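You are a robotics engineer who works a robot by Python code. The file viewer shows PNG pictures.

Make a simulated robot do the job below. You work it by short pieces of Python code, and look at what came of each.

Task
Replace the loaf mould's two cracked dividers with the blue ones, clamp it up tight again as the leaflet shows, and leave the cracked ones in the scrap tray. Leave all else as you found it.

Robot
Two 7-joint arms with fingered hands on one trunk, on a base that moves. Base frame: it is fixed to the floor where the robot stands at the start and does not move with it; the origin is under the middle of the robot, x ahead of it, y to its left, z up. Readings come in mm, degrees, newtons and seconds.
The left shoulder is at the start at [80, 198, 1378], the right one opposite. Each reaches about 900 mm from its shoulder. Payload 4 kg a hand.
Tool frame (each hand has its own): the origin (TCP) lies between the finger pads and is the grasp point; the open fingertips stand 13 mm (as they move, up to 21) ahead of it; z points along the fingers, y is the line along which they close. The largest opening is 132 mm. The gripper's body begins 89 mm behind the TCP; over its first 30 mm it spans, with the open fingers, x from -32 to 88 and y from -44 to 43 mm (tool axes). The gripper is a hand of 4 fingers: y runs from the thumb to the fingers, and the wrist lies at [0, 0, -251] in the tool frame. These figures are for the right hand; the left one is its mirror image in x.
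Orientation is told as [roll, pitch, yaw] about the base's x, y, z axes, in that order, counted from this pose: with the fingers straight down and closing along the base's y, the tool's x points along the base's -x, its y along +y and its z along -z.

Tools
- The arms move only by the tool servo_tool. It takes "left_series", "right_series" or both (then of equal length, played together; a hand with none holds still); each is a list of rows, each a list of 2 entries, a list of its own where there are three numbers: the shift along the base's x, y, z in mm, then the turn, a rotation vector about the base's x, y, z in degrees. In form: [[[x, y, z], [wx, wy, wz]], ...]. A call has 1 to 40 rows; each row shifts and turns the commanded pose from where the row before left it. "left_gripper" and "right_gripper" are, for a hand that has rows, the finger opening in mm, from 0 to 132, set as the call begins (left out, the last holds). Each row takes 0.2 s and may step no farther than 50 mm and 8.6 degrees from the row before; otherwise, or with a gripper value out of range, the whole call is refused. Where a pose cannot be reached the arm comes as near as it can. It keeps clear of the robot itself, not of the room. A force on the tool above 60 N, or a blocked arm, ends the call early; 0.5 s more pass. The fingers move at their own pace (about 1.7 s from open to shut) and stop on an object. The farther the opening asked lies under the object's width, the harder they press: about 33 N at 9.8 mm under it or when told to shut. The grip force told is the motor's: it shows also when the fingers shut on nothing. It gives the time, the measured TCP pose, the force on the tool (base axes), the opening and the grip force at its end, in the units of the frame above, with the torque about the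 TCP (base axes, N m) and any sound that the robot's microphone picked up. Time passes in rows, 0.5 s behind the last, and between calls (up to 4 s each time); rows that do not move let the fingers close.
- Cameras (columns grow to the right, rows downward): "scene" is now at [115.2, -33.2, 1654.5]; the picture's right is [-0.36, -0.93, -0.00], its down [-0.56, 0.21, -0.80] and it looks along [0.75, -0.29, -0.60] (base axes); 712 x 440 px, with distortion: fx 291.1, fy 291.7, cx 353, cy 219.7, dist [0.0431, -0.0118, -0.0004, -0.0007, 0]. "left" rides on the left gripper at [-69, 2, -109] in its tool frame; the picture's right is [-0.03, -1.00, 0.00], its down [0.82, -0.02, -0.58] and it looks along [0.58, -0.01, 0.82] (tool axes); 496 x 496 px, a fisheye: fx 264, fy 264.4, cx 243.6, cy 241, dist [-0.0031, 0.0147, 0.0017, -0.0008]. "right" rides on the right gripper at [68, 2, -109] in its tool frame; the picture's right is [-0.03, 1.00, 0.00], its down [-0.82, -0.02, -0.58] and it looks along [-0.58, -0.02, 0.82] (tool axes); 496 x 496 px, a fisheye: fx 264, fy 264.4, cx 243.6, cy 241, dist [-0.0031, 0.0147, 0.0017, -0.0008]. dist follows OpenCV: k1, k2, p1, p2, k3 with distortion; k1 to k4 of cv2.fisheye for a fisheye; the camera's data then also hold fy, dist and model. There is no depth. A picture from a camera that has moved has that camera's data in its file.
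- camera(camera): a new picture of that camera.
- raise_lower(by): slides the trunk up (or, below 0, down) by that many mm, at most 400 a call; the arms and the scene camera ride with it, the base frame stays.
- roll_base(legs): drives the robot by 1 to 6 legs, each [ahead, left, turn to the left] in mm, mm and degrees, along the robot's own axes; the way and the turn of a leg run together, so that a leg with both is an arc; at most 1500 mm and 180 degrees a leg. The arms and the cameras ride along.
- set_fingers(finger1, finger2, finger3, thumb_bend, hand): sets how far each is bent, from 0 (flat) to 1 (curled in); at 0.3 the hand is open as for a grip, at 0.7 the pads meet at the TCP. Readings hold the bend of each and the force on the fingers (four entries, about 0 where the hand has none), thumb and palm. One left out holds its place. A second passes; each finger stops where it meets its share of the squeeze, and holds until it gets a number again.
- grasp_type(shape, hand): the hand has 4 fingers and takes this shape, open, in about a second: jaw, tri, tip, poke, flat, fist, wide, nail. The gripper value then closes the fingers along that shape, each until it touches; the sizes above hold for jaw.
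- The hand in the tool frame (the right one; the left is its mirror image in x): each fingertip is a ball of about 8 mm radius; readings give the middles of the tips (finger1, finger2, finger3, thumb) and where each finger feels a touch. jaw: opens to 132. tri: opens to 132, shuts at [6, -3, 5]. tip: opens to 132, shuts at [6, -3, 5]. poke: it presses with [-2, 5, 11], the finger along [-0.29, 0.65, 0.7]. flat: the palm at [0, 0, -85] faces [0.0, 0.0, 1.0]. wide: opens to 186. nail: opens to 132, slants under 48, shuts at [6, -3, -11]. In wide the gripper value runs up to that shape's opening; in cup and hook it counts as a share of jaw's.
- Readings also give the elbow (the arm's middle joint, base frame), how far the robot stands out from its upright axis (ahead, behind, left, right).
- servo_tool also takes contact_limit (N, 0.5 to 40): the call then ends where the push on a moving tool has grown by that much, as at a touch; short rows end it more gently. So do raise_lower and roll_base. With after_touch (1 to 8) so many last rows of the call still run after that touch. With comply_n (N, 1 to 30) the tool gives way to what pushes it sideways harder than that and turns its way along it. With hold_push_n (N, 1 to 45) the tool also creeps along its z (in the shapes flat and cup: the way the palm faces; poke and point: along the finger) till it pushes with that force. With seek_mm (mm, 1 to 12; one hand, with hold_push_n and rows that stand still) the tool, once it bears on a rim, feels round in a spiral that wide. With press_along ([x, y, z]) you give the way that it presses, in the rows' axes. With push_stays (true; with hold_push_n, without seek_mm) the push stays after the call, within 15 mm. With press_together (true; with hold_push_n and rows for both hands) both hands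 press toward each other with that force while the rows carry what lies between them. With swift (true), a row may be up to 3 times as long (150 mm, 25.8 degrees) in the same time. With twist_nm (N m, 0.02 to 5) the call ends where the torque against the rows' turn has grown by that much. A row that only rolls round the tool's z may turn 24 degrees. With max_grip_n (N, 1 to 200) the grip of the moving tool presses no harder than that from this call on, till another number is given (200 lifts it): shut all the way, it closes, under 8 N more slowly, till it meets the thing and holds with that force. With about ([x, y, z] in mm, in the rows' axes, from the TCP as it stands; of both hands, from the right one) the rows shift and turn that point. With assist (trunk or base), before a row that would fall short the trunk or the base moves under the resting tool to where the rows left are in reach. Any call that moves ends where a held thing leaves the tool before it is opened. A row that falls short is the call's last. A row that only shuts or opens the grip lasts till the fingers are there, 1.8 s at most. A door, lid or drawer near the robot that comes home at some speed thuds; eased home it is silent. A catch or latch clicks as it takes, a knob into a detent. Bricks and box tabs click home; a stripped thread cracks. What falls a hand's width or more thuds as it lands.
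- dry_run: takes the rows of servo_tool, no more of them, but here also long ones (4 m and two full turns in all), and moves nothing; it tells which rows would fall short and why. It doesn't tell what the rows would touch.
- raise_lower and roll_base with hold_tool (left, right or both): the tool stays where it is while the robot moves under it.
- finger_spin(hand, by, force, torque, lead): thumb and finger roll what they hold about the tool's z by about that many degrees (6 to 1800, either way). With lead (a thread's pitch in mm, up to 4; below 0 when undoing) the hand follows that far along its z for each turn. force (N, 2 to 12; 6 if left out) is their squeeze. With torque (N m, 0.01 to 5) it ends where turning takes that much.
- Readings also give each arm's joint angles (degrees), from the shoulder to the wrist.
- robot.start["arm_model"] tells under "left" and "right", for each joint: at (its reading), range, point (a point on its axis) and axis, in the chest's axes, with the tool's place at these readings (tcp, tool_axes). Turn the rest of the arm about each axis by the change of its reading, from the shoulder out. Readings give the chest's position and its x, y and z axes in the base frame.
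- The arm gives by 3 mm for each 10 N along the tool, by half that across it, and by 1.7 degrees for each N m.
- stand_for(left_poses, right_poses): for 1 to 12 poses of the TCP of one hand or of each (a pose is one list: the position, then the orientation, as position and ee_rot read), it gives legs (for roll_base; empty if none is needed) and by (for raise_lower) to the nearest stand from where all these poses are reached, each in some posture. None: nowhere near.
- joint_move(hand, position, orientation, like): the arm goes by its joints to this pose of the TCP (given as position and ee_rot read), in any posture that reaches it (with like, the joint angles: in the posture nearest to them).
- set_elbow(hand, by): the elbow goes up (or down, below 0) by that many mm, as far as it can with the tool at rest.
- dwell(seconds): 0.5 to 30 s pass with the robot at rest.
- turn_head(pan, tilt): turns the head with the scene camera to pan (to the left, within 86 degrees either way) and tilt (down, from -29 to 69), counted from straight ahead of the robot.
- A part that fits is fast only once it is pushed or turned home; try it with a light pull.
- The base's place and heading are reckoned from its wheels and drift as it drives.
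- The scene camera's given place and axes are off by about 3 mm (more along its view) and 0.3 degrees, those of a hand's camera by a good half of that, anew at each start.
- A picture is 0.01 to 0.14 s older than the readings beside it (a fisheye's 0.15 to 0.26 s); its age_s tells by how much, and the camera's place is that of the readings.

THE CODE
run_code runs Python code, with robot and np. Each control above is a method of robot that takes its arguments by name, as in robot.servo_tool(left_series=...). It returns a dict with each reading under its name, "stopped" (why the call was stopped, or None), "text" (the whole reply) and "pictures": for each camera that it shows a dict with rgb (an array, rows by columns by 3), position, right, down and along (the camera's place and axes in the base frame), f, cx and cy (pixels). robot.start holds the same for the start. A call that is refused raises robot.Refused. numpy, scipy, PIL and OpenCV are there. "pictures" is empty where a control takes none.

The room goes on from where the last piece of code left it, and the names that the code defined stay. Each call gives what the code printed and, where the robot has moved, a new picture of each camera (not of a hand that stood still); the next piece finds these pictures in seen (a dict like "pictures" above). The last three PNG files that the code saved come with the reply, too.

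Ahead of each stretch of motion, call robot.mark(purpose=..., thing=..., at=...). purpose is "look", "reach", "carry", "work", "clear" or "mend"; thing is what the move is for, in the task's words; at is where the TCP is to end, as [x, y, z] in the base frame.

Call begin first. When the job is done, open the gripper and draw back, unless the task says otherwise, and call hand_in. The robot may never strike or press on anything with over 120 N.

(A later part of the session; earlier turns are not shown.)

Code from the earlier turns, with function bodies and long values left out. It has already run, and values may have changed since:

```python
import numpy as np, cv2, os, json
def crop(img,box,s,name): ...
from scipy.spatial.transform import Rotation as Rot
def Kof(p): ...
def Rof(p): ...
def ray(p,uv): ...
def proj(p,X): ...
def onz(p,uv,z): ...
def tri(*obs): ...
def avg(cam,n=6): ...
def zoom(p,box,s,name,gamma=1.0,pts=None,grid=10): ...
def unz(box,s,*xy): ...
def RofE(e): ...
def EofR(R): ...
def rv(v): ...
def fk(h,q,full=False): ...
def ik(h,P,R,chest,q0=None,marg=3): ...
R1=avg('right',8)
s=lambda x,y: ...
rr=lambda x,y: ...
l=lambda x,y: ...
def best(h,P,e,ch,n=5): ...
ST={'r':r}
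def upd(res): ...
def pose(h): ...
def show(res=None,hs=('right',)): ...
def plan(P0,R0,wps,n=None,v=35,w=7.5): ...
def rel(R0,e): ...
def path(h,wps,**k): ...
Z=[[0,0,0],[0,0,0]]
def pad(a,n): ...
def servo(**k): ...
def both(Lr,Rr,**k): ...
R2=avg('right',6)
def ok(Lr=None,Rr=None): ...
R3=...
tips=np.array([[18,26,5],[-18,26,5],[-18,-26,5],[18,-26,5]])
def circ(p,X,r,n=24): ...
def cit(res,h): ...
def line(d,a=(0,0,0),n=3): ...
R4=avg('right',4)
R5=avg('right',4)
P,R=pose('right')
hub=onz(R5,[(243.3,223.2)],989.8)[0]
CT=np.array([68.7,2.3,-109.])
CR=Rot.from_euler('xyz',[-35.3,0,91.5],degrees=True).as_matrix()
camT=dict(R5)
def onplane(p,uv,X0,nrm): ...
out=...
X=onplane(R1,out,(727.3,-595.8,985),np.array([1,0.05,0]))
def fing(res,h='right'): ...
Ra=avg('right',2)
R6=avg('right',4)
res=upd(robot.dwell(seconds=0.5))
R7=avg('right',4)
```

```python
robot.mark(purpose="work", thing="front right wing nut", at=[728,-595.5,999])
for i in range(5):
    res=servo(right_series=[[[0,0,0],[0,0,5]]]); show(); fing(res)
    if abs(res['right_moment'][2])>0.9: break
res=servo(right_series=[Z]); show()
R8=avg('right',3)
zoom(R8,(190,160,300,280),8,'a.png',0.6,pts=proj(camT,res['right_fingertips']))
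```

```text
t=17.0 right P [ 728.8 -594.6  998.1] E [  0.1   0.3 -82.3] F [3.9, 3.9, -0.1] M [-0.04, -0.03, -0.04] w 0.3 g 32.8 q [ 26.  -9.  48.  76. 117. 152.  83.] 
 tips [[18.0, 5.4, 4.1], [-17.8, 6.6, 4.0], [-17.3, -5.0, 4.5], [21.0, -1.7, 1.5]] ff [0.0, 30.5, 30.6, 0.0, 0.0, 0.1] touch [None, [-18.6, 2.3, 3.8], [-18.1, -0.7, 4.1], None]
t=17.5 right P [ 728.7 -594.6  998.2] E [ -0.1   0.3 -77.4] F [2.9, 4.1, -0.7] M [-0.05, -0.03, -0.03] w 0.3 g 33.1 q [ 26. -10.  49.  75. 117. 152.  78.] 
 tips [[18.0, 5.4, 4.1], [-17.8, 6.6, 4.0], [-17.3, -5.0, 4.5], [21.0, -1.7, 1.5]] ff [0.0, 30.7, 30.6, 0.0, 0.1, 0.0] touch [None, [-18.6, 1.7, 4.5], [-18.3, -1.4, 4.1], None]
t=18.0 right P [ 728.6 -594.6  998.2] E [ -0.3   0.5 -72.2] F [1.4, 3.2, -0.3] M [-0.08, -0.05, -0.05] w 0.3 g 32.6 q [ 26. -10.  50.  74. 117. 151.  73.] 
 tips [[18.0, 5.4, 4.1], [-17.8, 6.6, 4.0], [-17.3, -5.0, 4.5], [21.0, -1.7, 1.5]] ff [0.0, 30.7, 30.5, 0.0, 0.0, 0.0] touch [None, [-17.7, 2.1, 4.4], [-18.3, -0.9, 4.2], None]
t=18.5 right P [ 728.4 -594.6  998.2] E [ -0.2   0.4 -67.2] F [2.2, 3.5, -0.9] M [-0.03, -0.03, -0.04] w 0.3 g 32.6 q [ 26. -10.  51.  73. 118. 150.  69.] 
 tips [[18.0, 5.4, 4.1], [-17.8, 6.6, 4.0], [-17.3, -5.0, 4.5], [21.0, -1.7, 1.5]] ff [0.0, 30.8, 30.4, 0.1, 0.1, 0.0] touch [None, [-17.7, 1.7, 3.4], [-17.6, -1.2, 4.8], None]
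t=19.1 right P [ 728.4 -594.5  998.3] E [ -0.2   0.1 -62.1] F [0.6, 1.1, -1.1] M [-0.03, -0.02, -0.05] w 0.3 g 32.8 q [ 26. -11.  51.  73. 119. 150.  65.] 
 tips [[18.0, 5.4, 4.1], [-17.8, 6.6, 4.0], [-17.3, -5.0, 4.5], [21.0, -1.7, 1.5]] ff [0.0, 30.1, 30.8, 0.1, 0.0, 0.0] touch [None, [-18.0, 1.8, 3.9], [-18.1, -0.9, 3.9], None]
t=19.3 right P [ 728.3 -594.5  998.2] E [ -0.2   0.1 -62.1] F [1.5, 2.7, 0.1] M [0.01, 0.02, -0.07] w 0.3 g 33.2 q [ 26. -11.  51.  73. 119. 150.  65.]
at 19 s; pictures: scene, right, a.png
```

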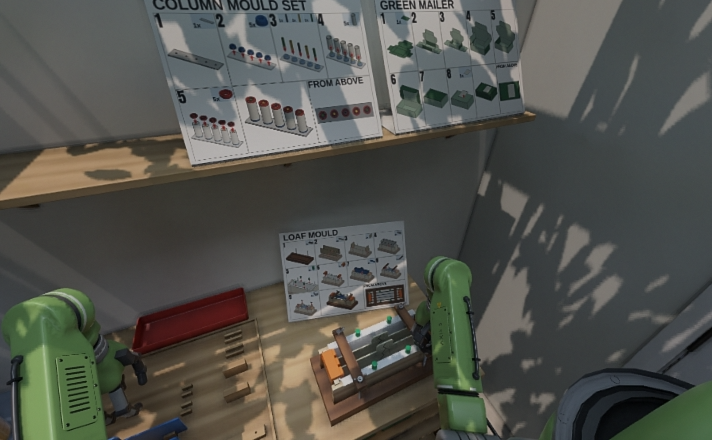

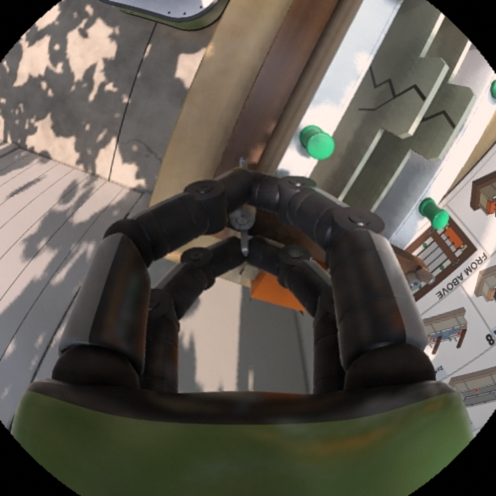

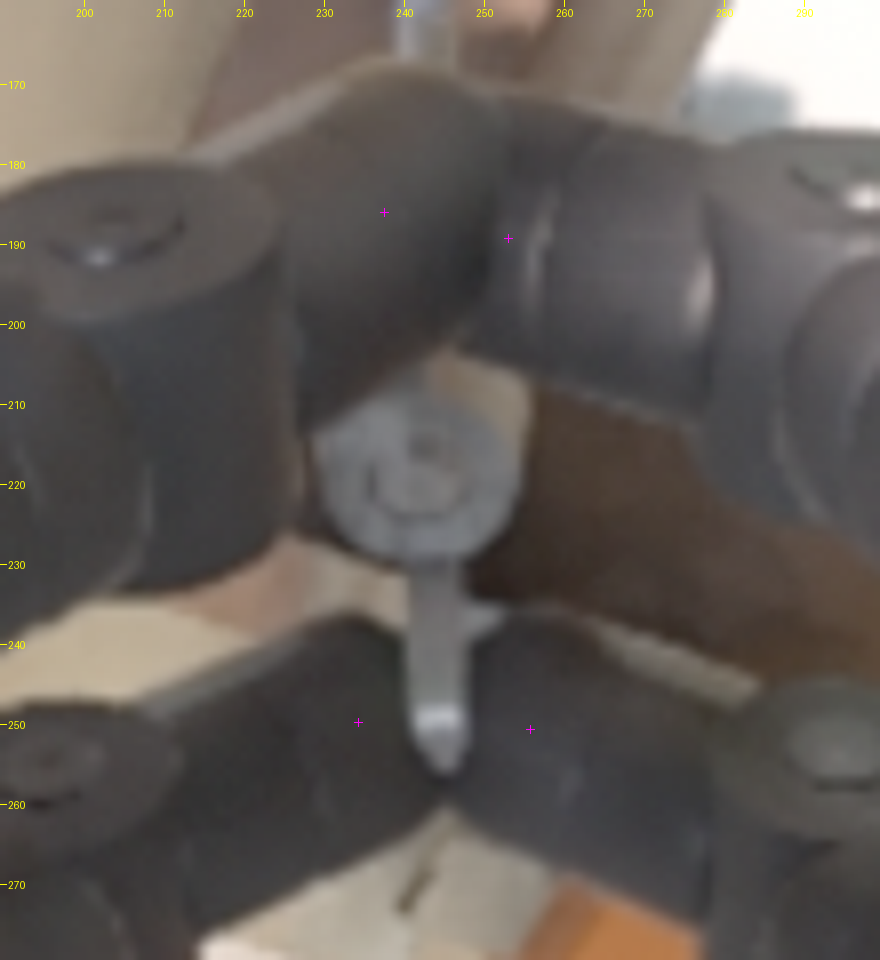

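```python
def roll(a,dz=0,step=24,ease=True):
    n=int(np.ceil(abs(a)/step-1e-6)); 
    return [[[0,0,dz/n],[0,0,a/n]] for i in range(n)]
def allow(h='right'): return ST['r'].get(h+" joints allow a turn about the tool's z of")
print(allow())
PIC=[]
try:
    res=servo(right_series=roll(115,step=23.5)+[Z,Z]); show(); fing(res); print(res['right_mean force'],allow())
    PIC.append(avg('right',3))
    res=servo(right_series=roll(115,step=23.5)+[Z,Z]); show(); fing(res); print(res['right_mean force'],allow())
    PIC.append(avg('right',3))
    zoom(PIC[0],(190,160,300,280),8,'a.png',0.6,pts=proj(camT,res['right_fingertips']))
    zoom(PIC[1],(190,160,300,280),8,'b.png',0.6,pts=proj(camT,res['right_fingertips']))
except robot.Refused as e: print(e)
```

```text
[120.0, -250.0]
t=20.9 right P [ 727.3 -597.1  998.6] E [ 0.1  0.3 53. ] F [-2.5, -1.3, 0.1] M [0.04, 0.0, -0.06] w 0.3 g 32.2 q [ 26. -20.  72.  54. 129. 135. -39.] 
 tips [[18.0, 5.4, 4.1], [-17.8, 6.6, 4.0], [-17.3, -5.0, 4.5], [21.0, -1.7, 1.5]] ff [0.0, 30.1, 31.4, 0.0, 0.0, 0.0] touch [None, [-18.0, 1.4, 3.8], [-18.4, -0.7, 3.9], None]
[-2.95, 0.48, 0.4] [230.0, -140.0]
t=22.5 right P [ 729.1 -596.7  999.6] E [ -0.1   0.2 168.3] F [3.6, -1.1, -0.3] M [0.01, -0.05, -0.03] w 0.0 g 33.2 q [  26.  -25.   86.   41.  135.  127. -149.] 
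 tips [[18.0, 5.4, 4.1], [-17.8, 6.6, 4.0], [-17.3, -5.0, 4.5], [21.0, -1.7, 1.5]] ff [0.1, 29.8, 30.9, 0.1, 0.0, 0.1] touch [None, [-18.3, 2.0, 3.7], [-17.8, -1.1, 4.1], None]
[3.22, -2.34, 0.49] [350.0, -20.0]
at 22 s; pictures: scene, right, a.png, b.png
```

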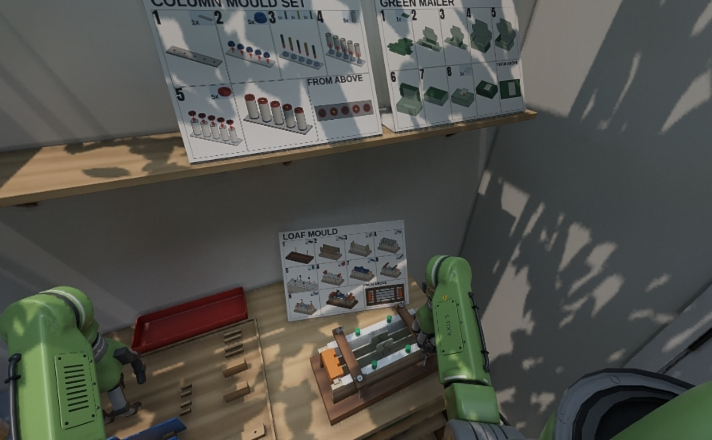

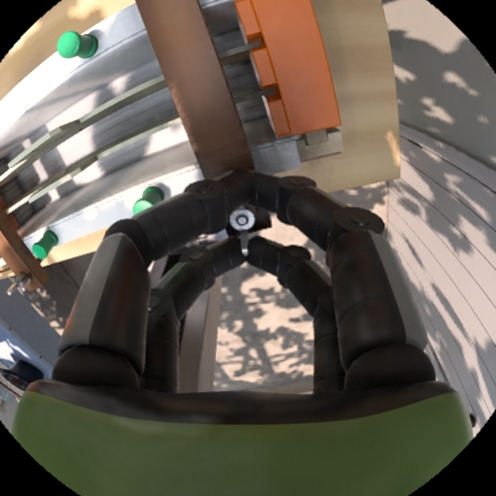

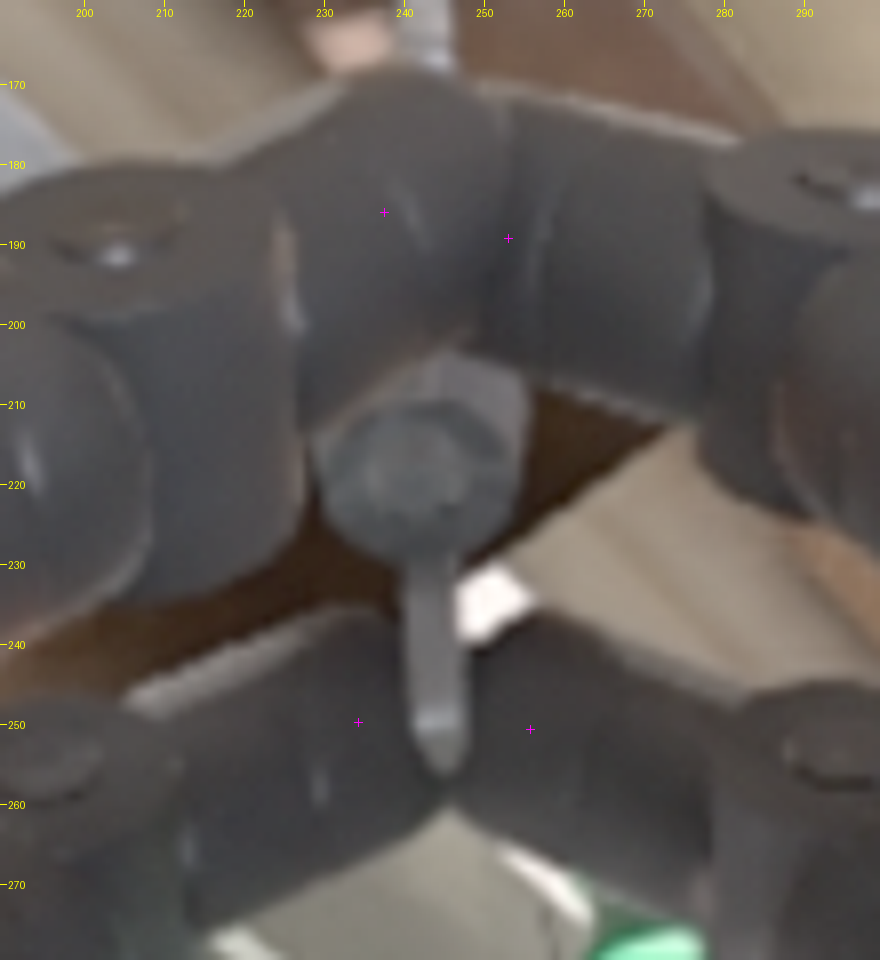

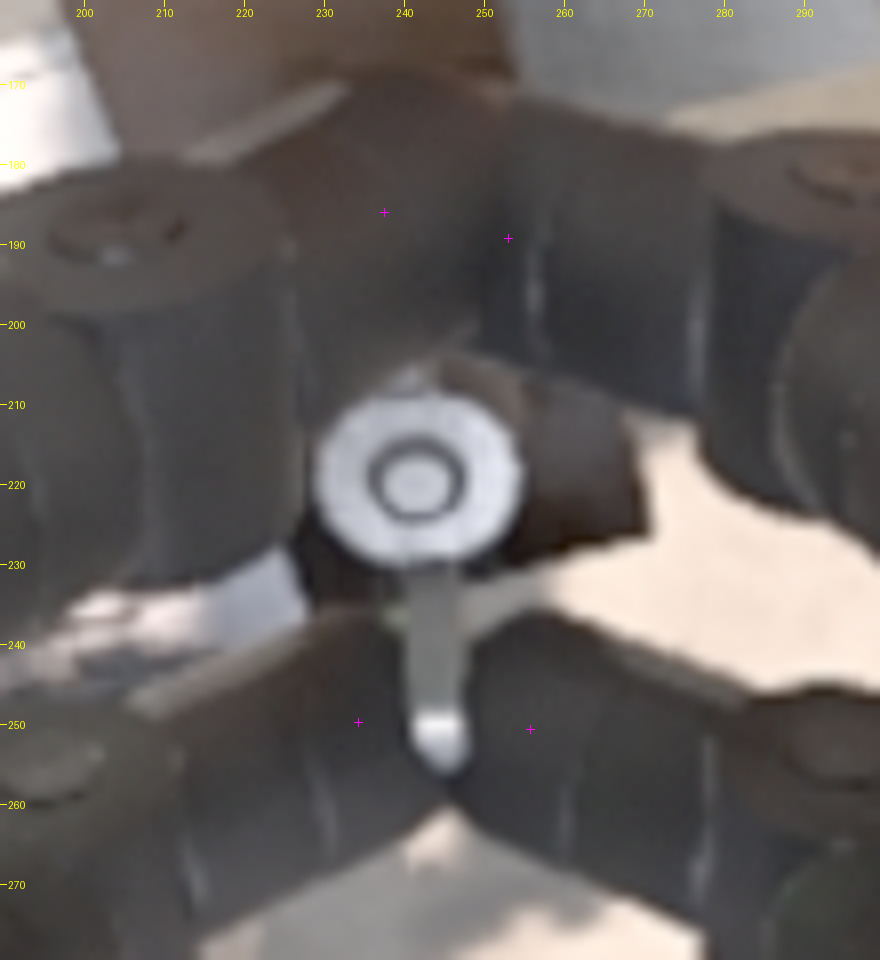

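```python
import time
t0=time.time()
res=servo(right_series=[Z,Z,Z]+roll(-345,step=23.5),right_gripper=28); show(); print(allow())
Rb=avg('right',3)
res=servo(right_series=[Z,Z,Z,Z],right_gripper=1.0); show(); fing(res)
res=servo(right_series=roll(345,dz=1.0,step=23.5)+[Z,Z]); show(); fing(res); print(res['right_mean force'],allow())
Rc=avg('right',3)
print(time.time()-t0)
zoom(Rb,(190,160,300,280),8,'a.png',0.6)
zoom(Rc,(190,160,300,280),8,'b.png',0.6)
zoom(Rb,(0,0,496,400),2.2,'c.png',0.8)
```

```text
t=28.2 right P [ 727.4 -596.7  999.4] E [  -0.3    0.  -177. ] F [-0.3, 0.5, 0.5] M [0.02, 0.02, 0.0] w 27.3 g 0.0 q [ 26.  -4.  38.  83. 110. 160. 170.] 
[0.0, -360.0]
t=30.2 right P [ 725.  -597.3 1000.7] E [  -0.3   -0.1 -177. ] F [-7.6, -0.9, 0.0] M [-0.04, -0.08, 0.07] w 0.0 g 32.6 q [ 26.  -5.  39.  83. 109. 160. 170.] 
 tips [[18.1, 7.8, 4.2], [-17.9, 1.8, 2.0], [-18.1, -4.4, 4.4], [20.4, -4.7, 4.2]] ff [30.6, 0.0, 0.0, 0.0, 31.9, 0.0] touch [[19.5, 2.8, 5.1], None, None, [18.6, -0.3, 4.0]]
t=34.0 right P [ 724.5 -596.5 1002.5] E [  0.1  -0.2 167.8] F [-9.3, 1.3, -0.1] M [-0.04, 0.03, -0.02] w 0.0 g 33.3 q [  26.  -26.   88.   40.  134.  128. -149.] 
 tips [[18.1, 7.8, 4.2], [-17.9, 1.8, 2.0], [-18.1, -4.4, 4.4], [19.3, -4.2, 3.8]] ff [32.2, 0.0, 0.1, 0.0, 31.9, 0.0] touch [[19.8, 4.3, 4.8], None, None, [18.6, -0.3, 4.9]]
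[-7.82, 1.44, 0.13] [350.0, -20.0]
19.397979021072388
at 34 s; pictures: scene, right, a.png, b.png, c.png
```

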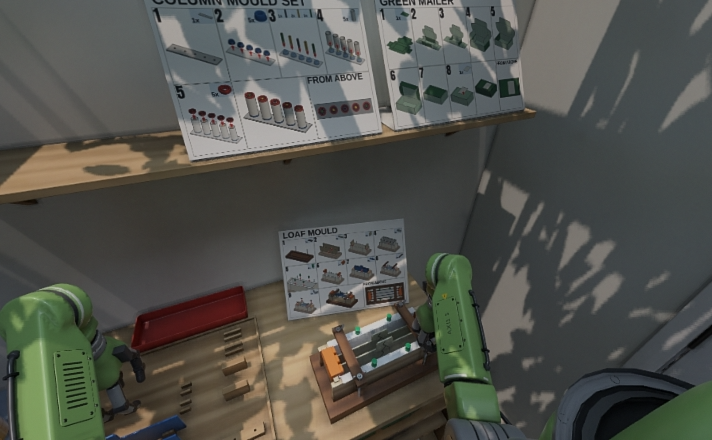

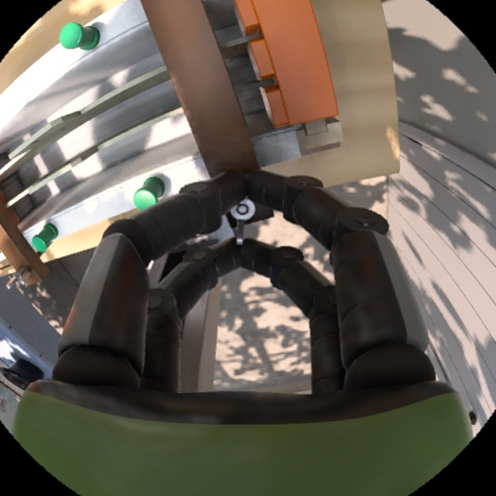

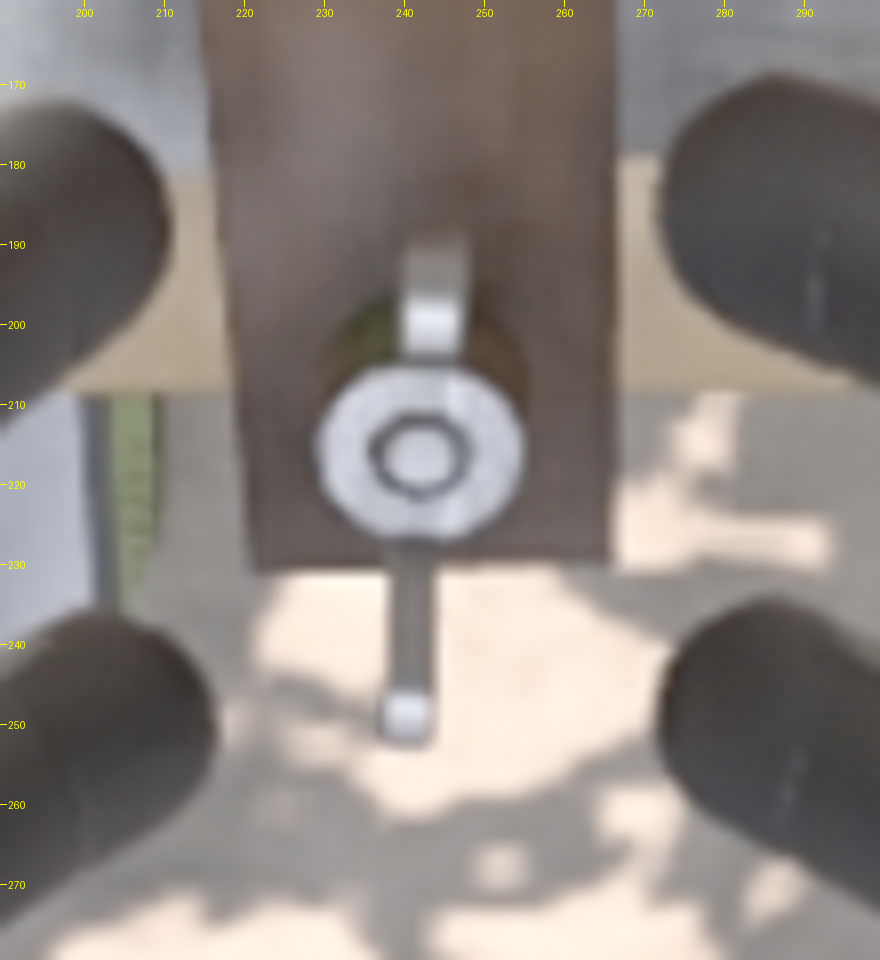

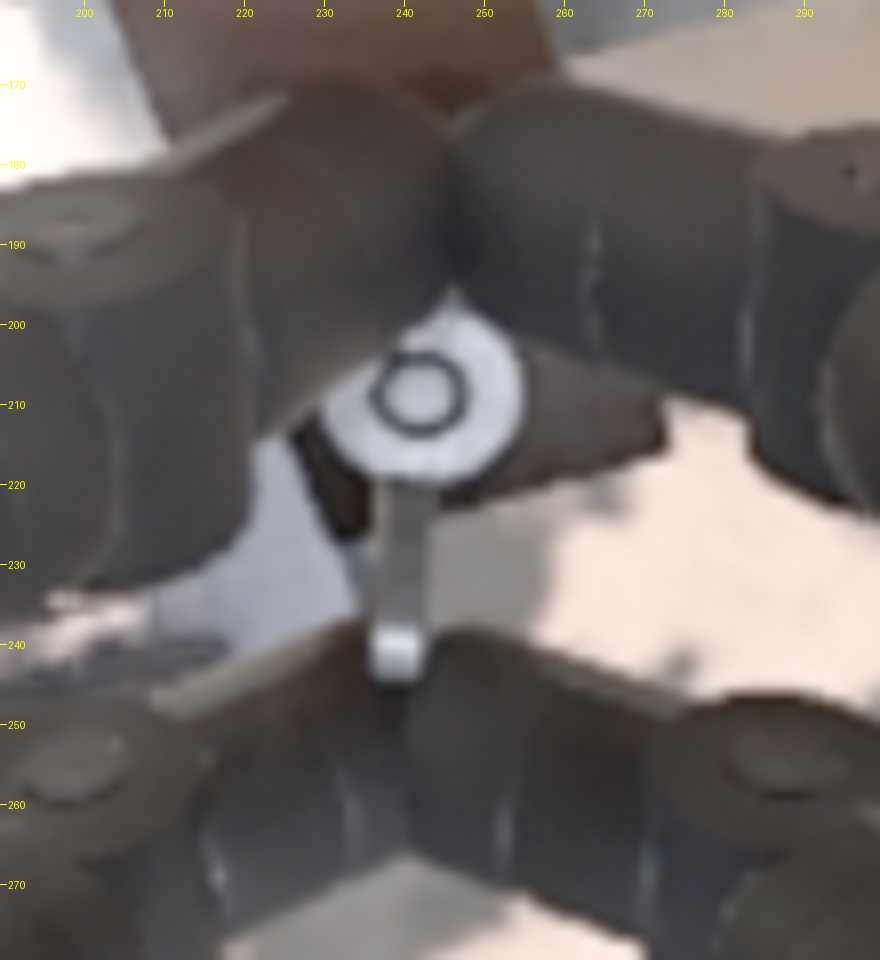

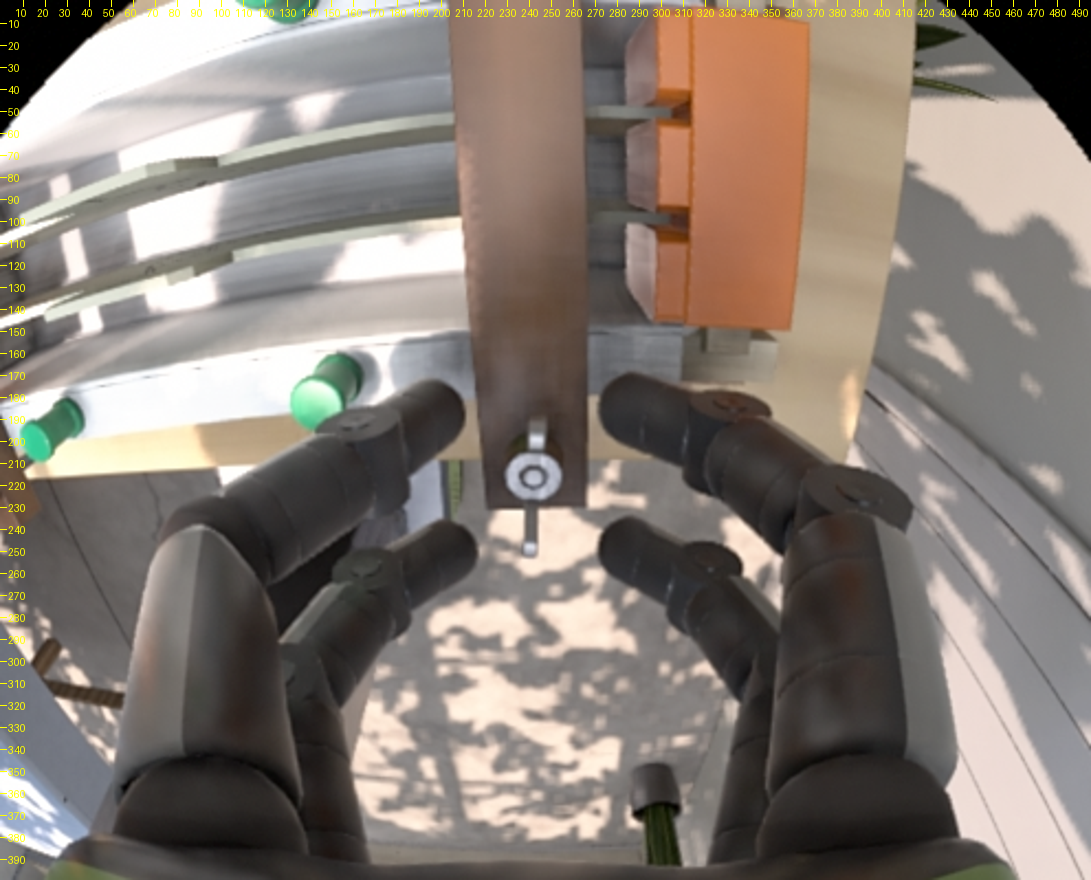

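```python
res=servo(right_series=[[[0,0,2.0],[0,0,0]],Z,Z,Z]); show(); fing(res); print(res['right_mean force'])
Rd=avg('right',3)
# height of hub top against the bar's end edge in Rb
def hubh(p,hubuv,edgeuv,edgeX):
    E=onz(p,edgeuv,980.4); sh=np.r_[np.array(edgeX)-E.mean(0)[:2],0]
    o=np.array(p['position'])+sh; d=ray(p,hubuv)[0]
    t=((np.array([727.4,-595.8])-o[:2])@d[:2])/(d[:2]@d[:2]); return o+t*d,sh
print(hubh(Rb,(242,216.0),[(221,231),(266,230)],(712.4,-596.4)))
print(hubh(R4,(245.4,214.4),[(220.3,226.3),(216.8,185)],(712.4,-596.4)))
print(hubh(R3,(242.6,190.7),[(221.3,203),(218.8,166.5)],(712.4,-596.4)))
zoom(Rd,(190,160,300,280),8,'a.png',0.6)
S4=avg('scene',4); zoom(S4,(380,280,470,380),9,'b.png',0.6)
```

```text
t=35.3 right P [ 724.5 -596.5 1002.5] E [  0.1  -0.2 167.8] F [-9.6, 2.6, 0.4] M [-0.05, 0.04, -0.02] w 0.0 g 32.8 q [  26.  -26.   88.   40.  134.  128. -150.] 
 tips [[18.1, 7.8, 4.2], [-17.9, 1.8, 2.0], [-18.1, -4.4, 4.4], [19.3, -4.2, 3.8]] ff [32.2, 0.0, 0.0, 0.0, 32.4, 0.1] touch [[18.6, 3.4, 4.8], None, None, [17.8, -0.3, 3.9]]
[-9.26, 1.67, 0.1]
(array([ 727.4 , -595.28,  989.66]), array([ 1.66, -0.18,  0.  ]))
(array([ 727.03, -595.81,  989.46]), array([-0.73, -1.53,  0.  ]))
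(array([ 727.26, -595.8 ,  989.53]), array([ 0.27, -0.62,  0.  ]))
at 35 s; pictures: scene, a.png, b.png
```

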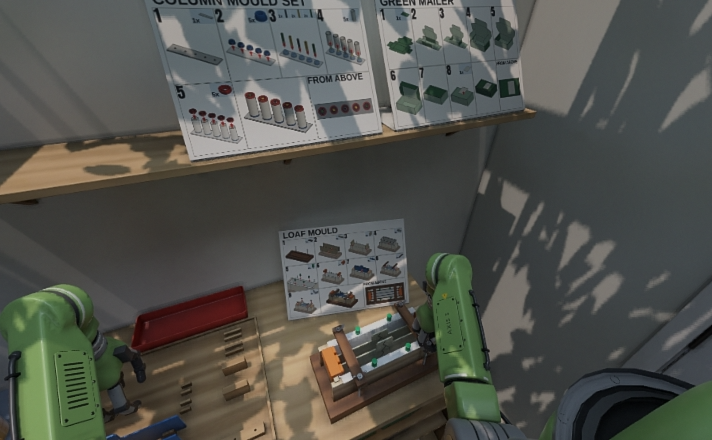

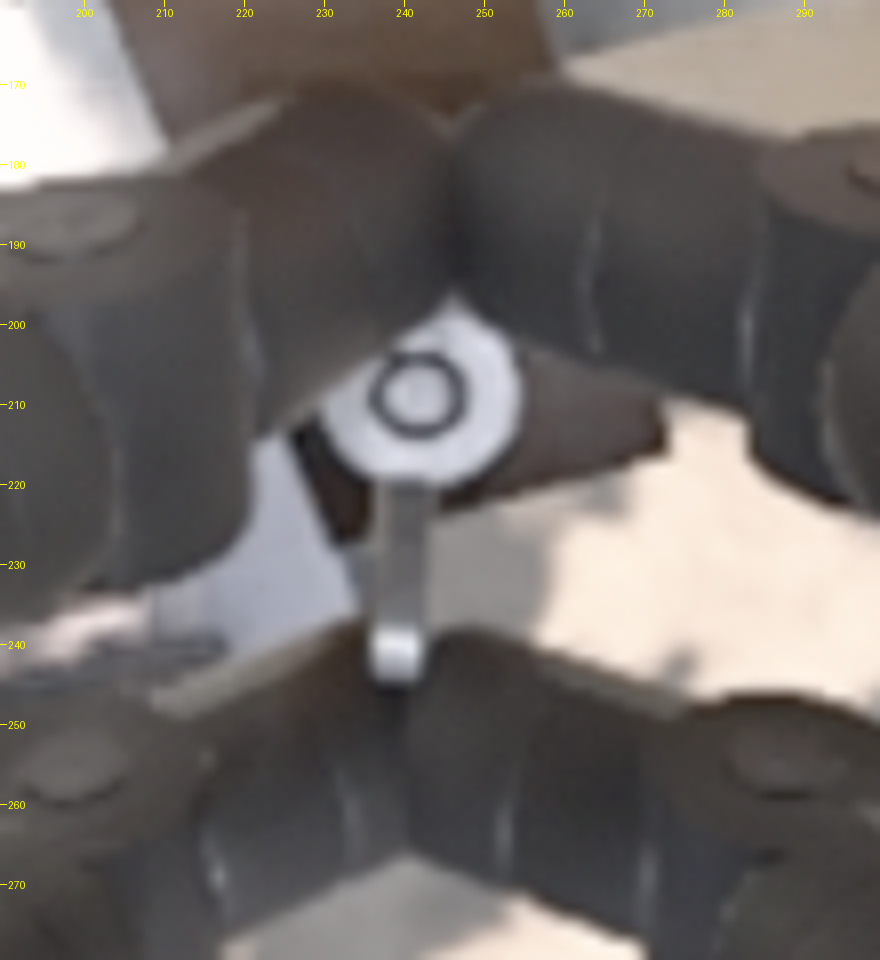

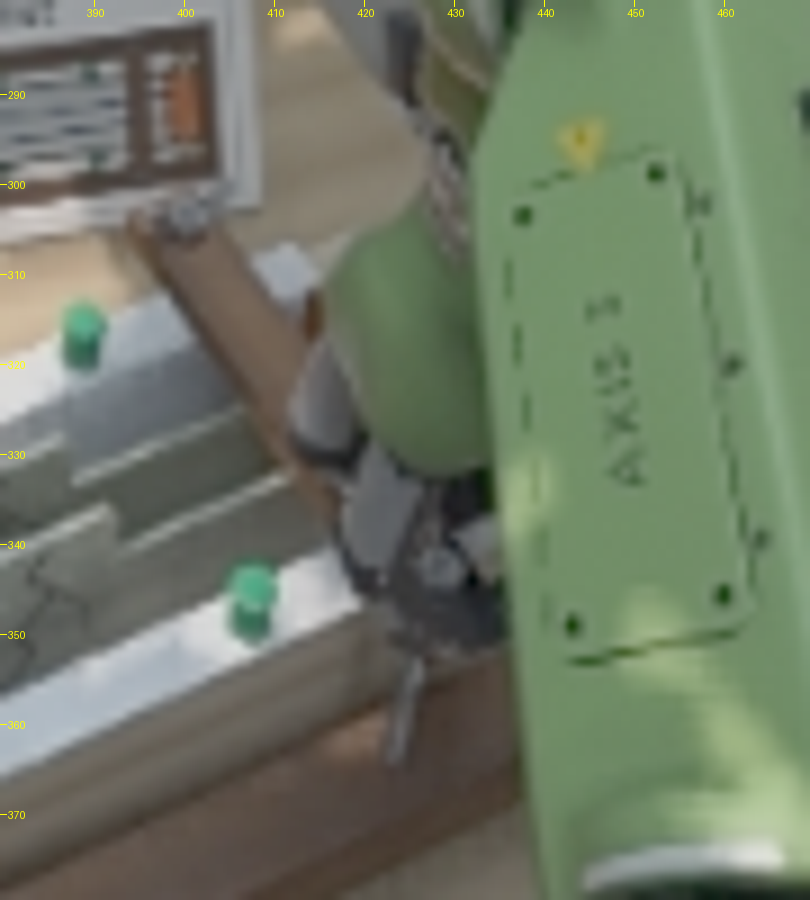

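```python
res=servo(right_series=[Z,Z,Z]+roll(-345,step=23.5),right_gripper=28); show(); print(allow())
Rb2=avg('right',3)
res=servo(right_series=[Z],right_gripper=2.5); show(); fing(res)
res=servo(right_series=roll(345,dz=1.0,step=23.5)+[Z,Z]); show(); fing(res); print(res['right_mean force'],allow())
Rc2=avg('right',3)
zoom(Rb2,(190,160,300,280),8,'a.png',0.6)
zoom(Rc2,(190,160,300,280),8,'b.png',0.6)
```

```text
t=41.7 right P [ 728.7 -595.7 1003.5] E [  -0.1   -0.1 -177.2] F [-0.4, 0.7, 0.4] M [0.01, 0.01, 0.01] w 30.2 g 0.1 q [ 26.  -5.  40.  82. 110. 160. 170.] 
[0.0, -360.0]
t=43.8 right P [ 728.3 -596.2 1007.2] E [   0.     0.3 -177.1] F [0.6, -0.5, 2.6] M [0.0, -0.09, -0.03] w 2.6 g 30.6 q [ 26.  -5.  41.  82. 109. 161. 170.] 
 tips [[18.4, 9.9, 3.2], [-18.0, -0.9, 0.8], [-18.4, -10.3, 2.4], [18.5, 2.8, -0.1]] ff [0.0, 19.6, 24.1, 0.1, 0.0, 0.0] touch [None, [-15.9, -3.1, 7.9], [-14.4, -7.3, 9.4], None]
t=47.6 right P [ 728.  -597.  1008.9] E [ -0.1   0.2 167.9] F [-0.2, -0.9, 2.0] M [-0.03, -0.06, -0.05] w 2.4 g 32.9 q [  26.  -26.   90.   39.  135.  127. -149.] 
 tips [[17.9, 8.7, 2.8], [-18.0, -0.9, 0.8], [-18.4, -10.3, 2.4], [18.5, 2.8, -0.1]] ff [0.0, 23.7, 28.2, 0.1, 0.1, 0.1] touch [None, [-15.1, -4.3, 7.6], [-14.5, -8.0, 10.0], None]
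[-0.24, -0.73, 2.13] [350.0, -20.0]
at 48 s; pictures: scene, right, a.png, b.png
```

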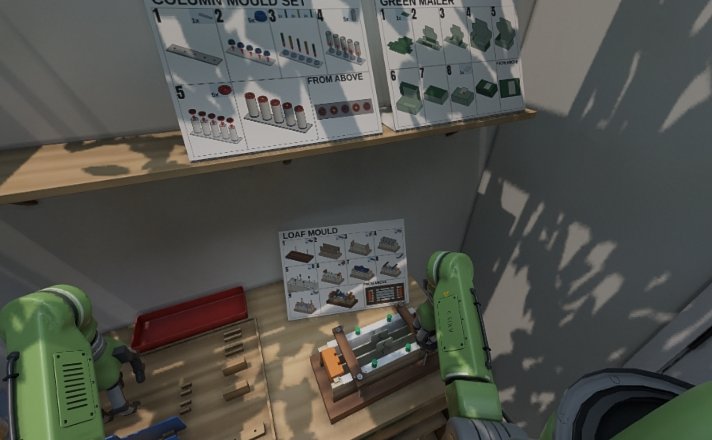

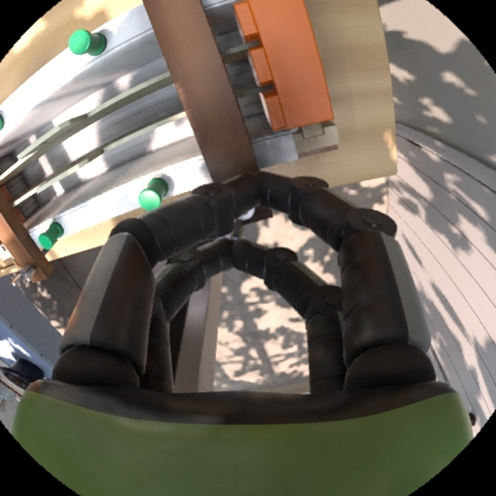

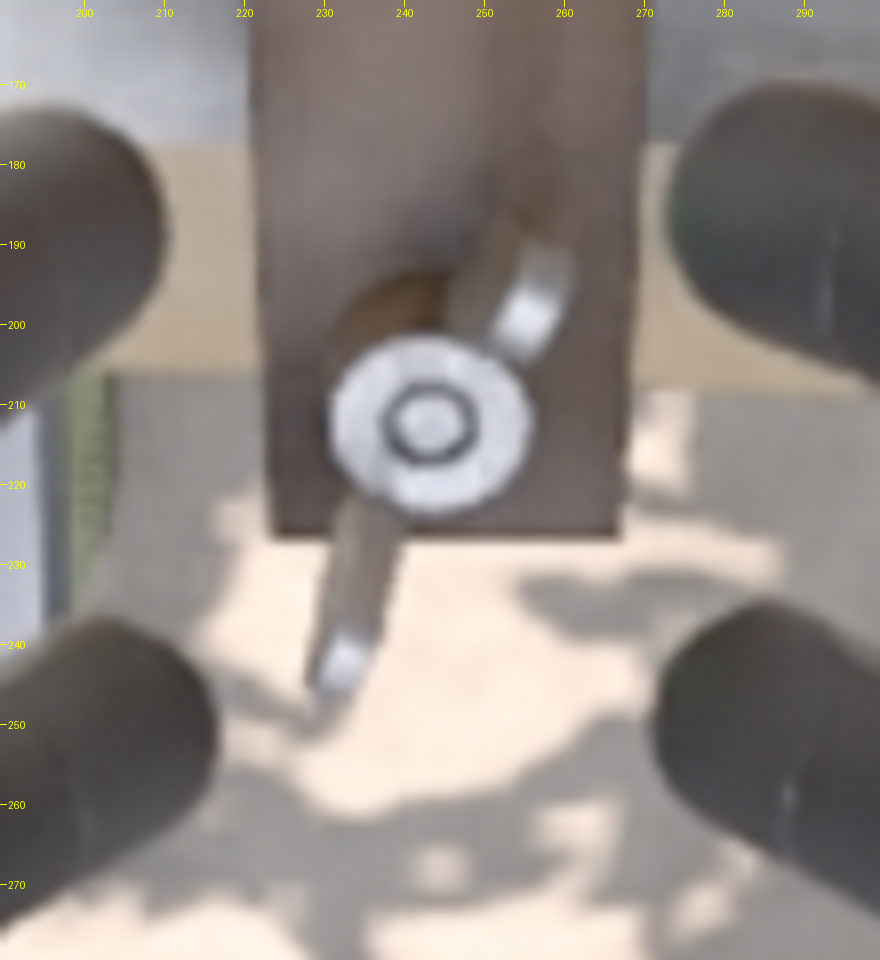

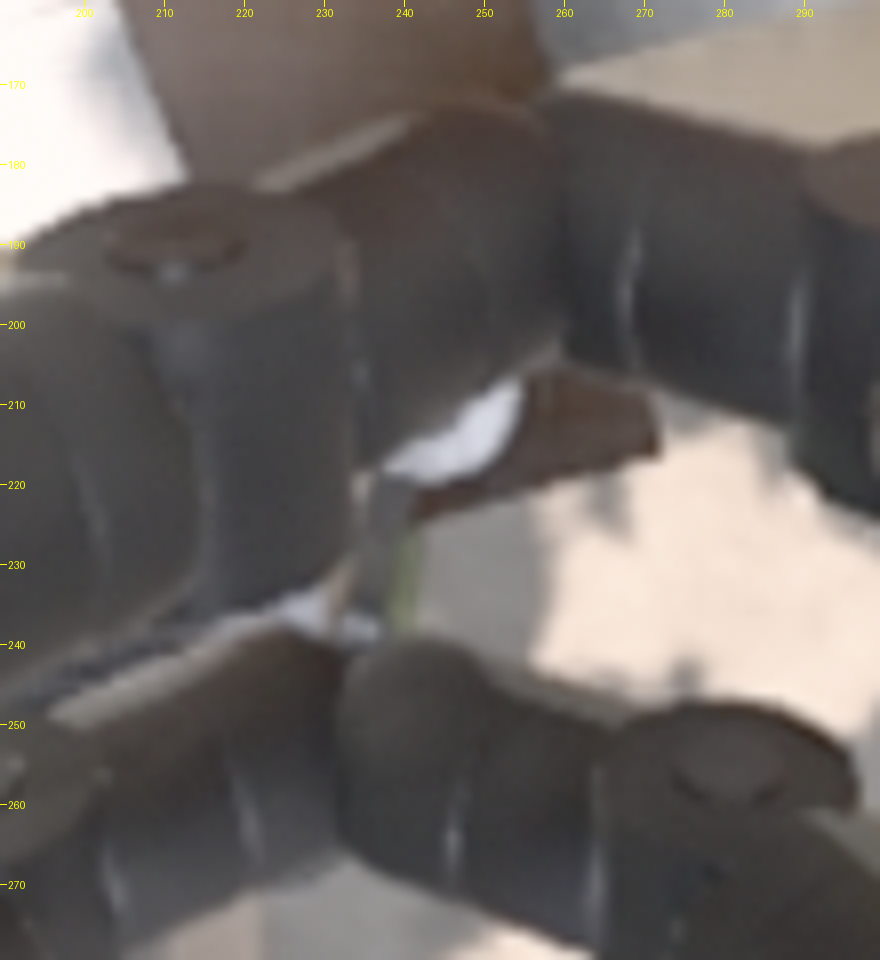

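```python
print(hubh(Rb2,(243.2,212.3),[(223.2,226.8),(267,226.7)],(712.4,-596.4)))
res=servo(right_series=[Z,Z,Z]+roll(-345,dz=-5,step=23.5),right_gripper=28); show(); print(allow())
Rb3=avg('right',3)
zoom(Rb,(205,170,285,260),11,'a.png',0.5)
zoom(Rb3,(205,170,285,260),11,'b.png',0.5)
```

```text
(array([ 727.39, -594.97,  989.89]), array([-1.58, -0.3 ,  0.  ]))
t=52.3 right P [ 728.7 -595.7 1000.9] E [  -0.2    0.3 -177.2] F [0.0, 0.2, -0.1] M [0.0, -0.04, 0.01] w 27.8 g 0.0 q [ 26.  -6.  41.  82. 110. 160. 170.] 
[0.0, -360.0]
at 52 s; pictures: scene, right, left, a.png, b.png
```

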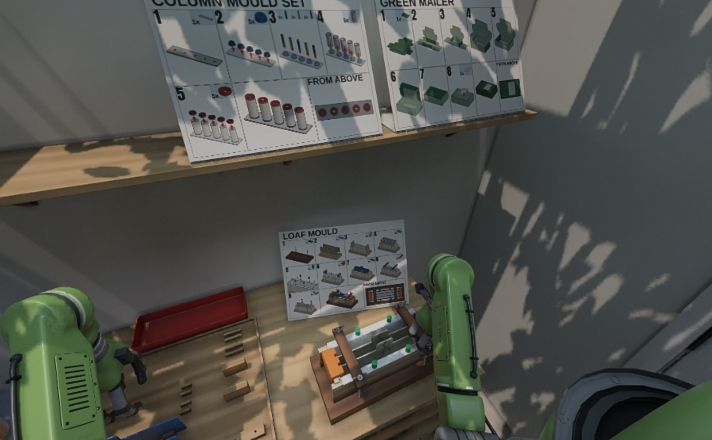

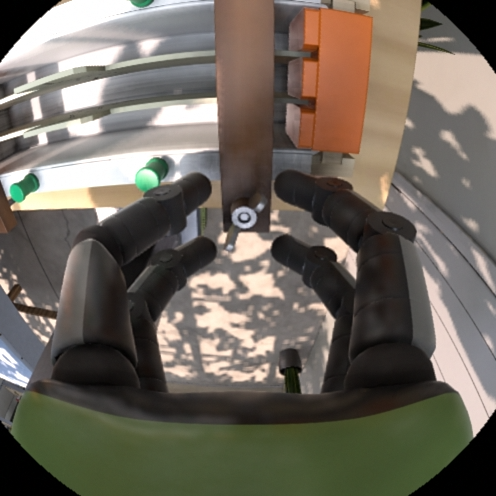

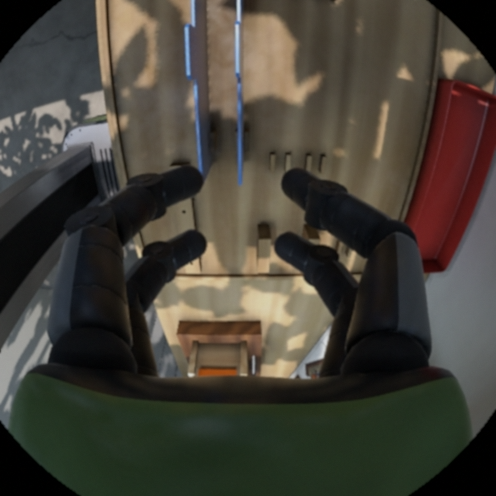

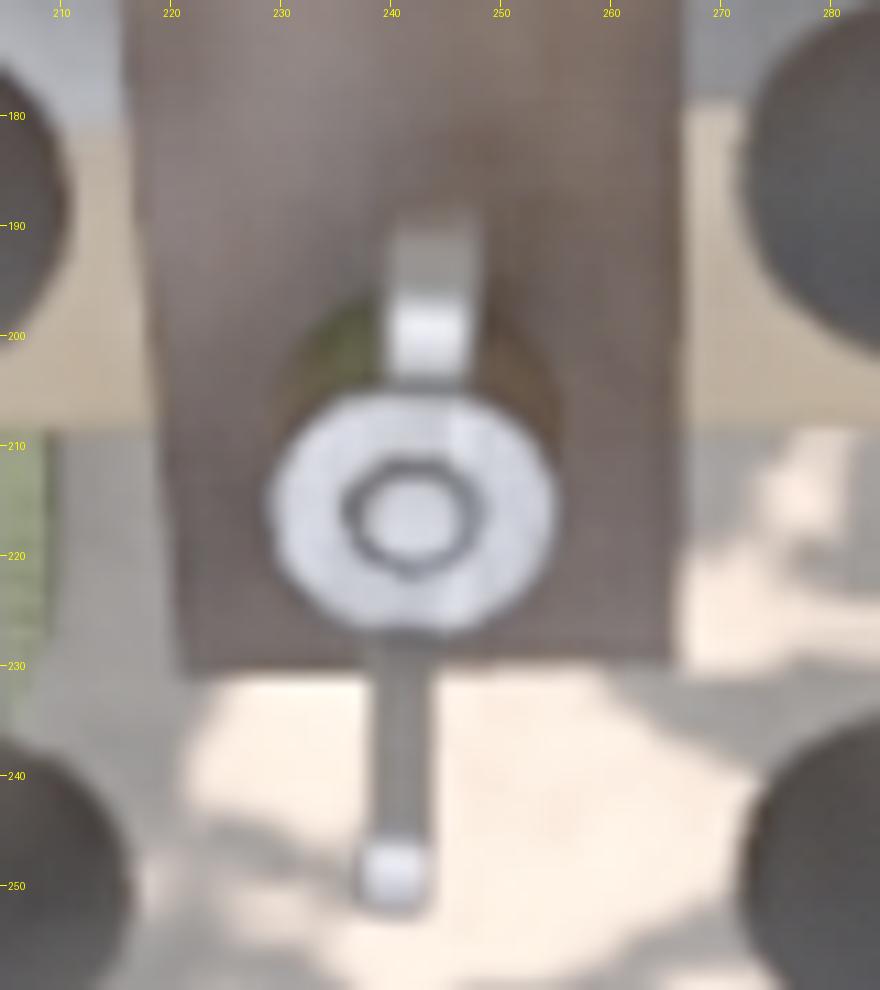

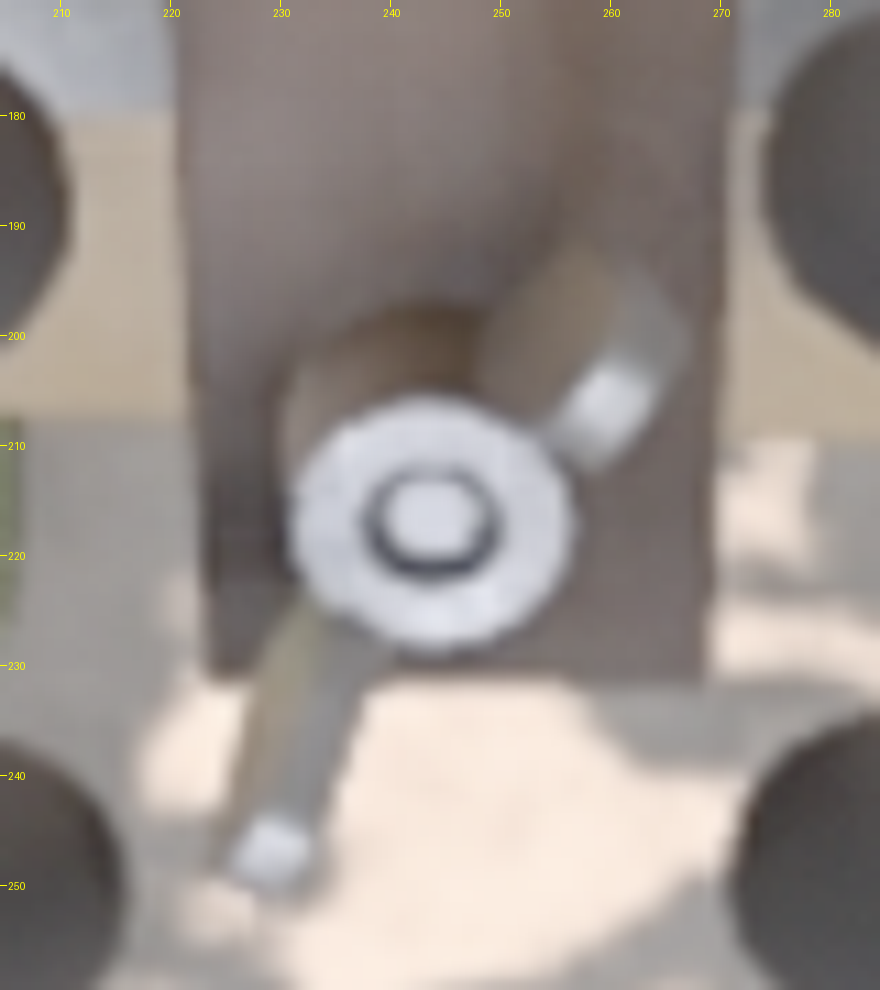

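```python
zoom(Rb3,(270,0,400,190),6,'a.png',0.8)
zoom(R4,(255,215,385,295),8,'b.png',0.8)
zoom(R2,(205,300,345,400),8,'c.png',0.8)
```

```text
at 52 s; pictures: a.png, b.png, c.png
```

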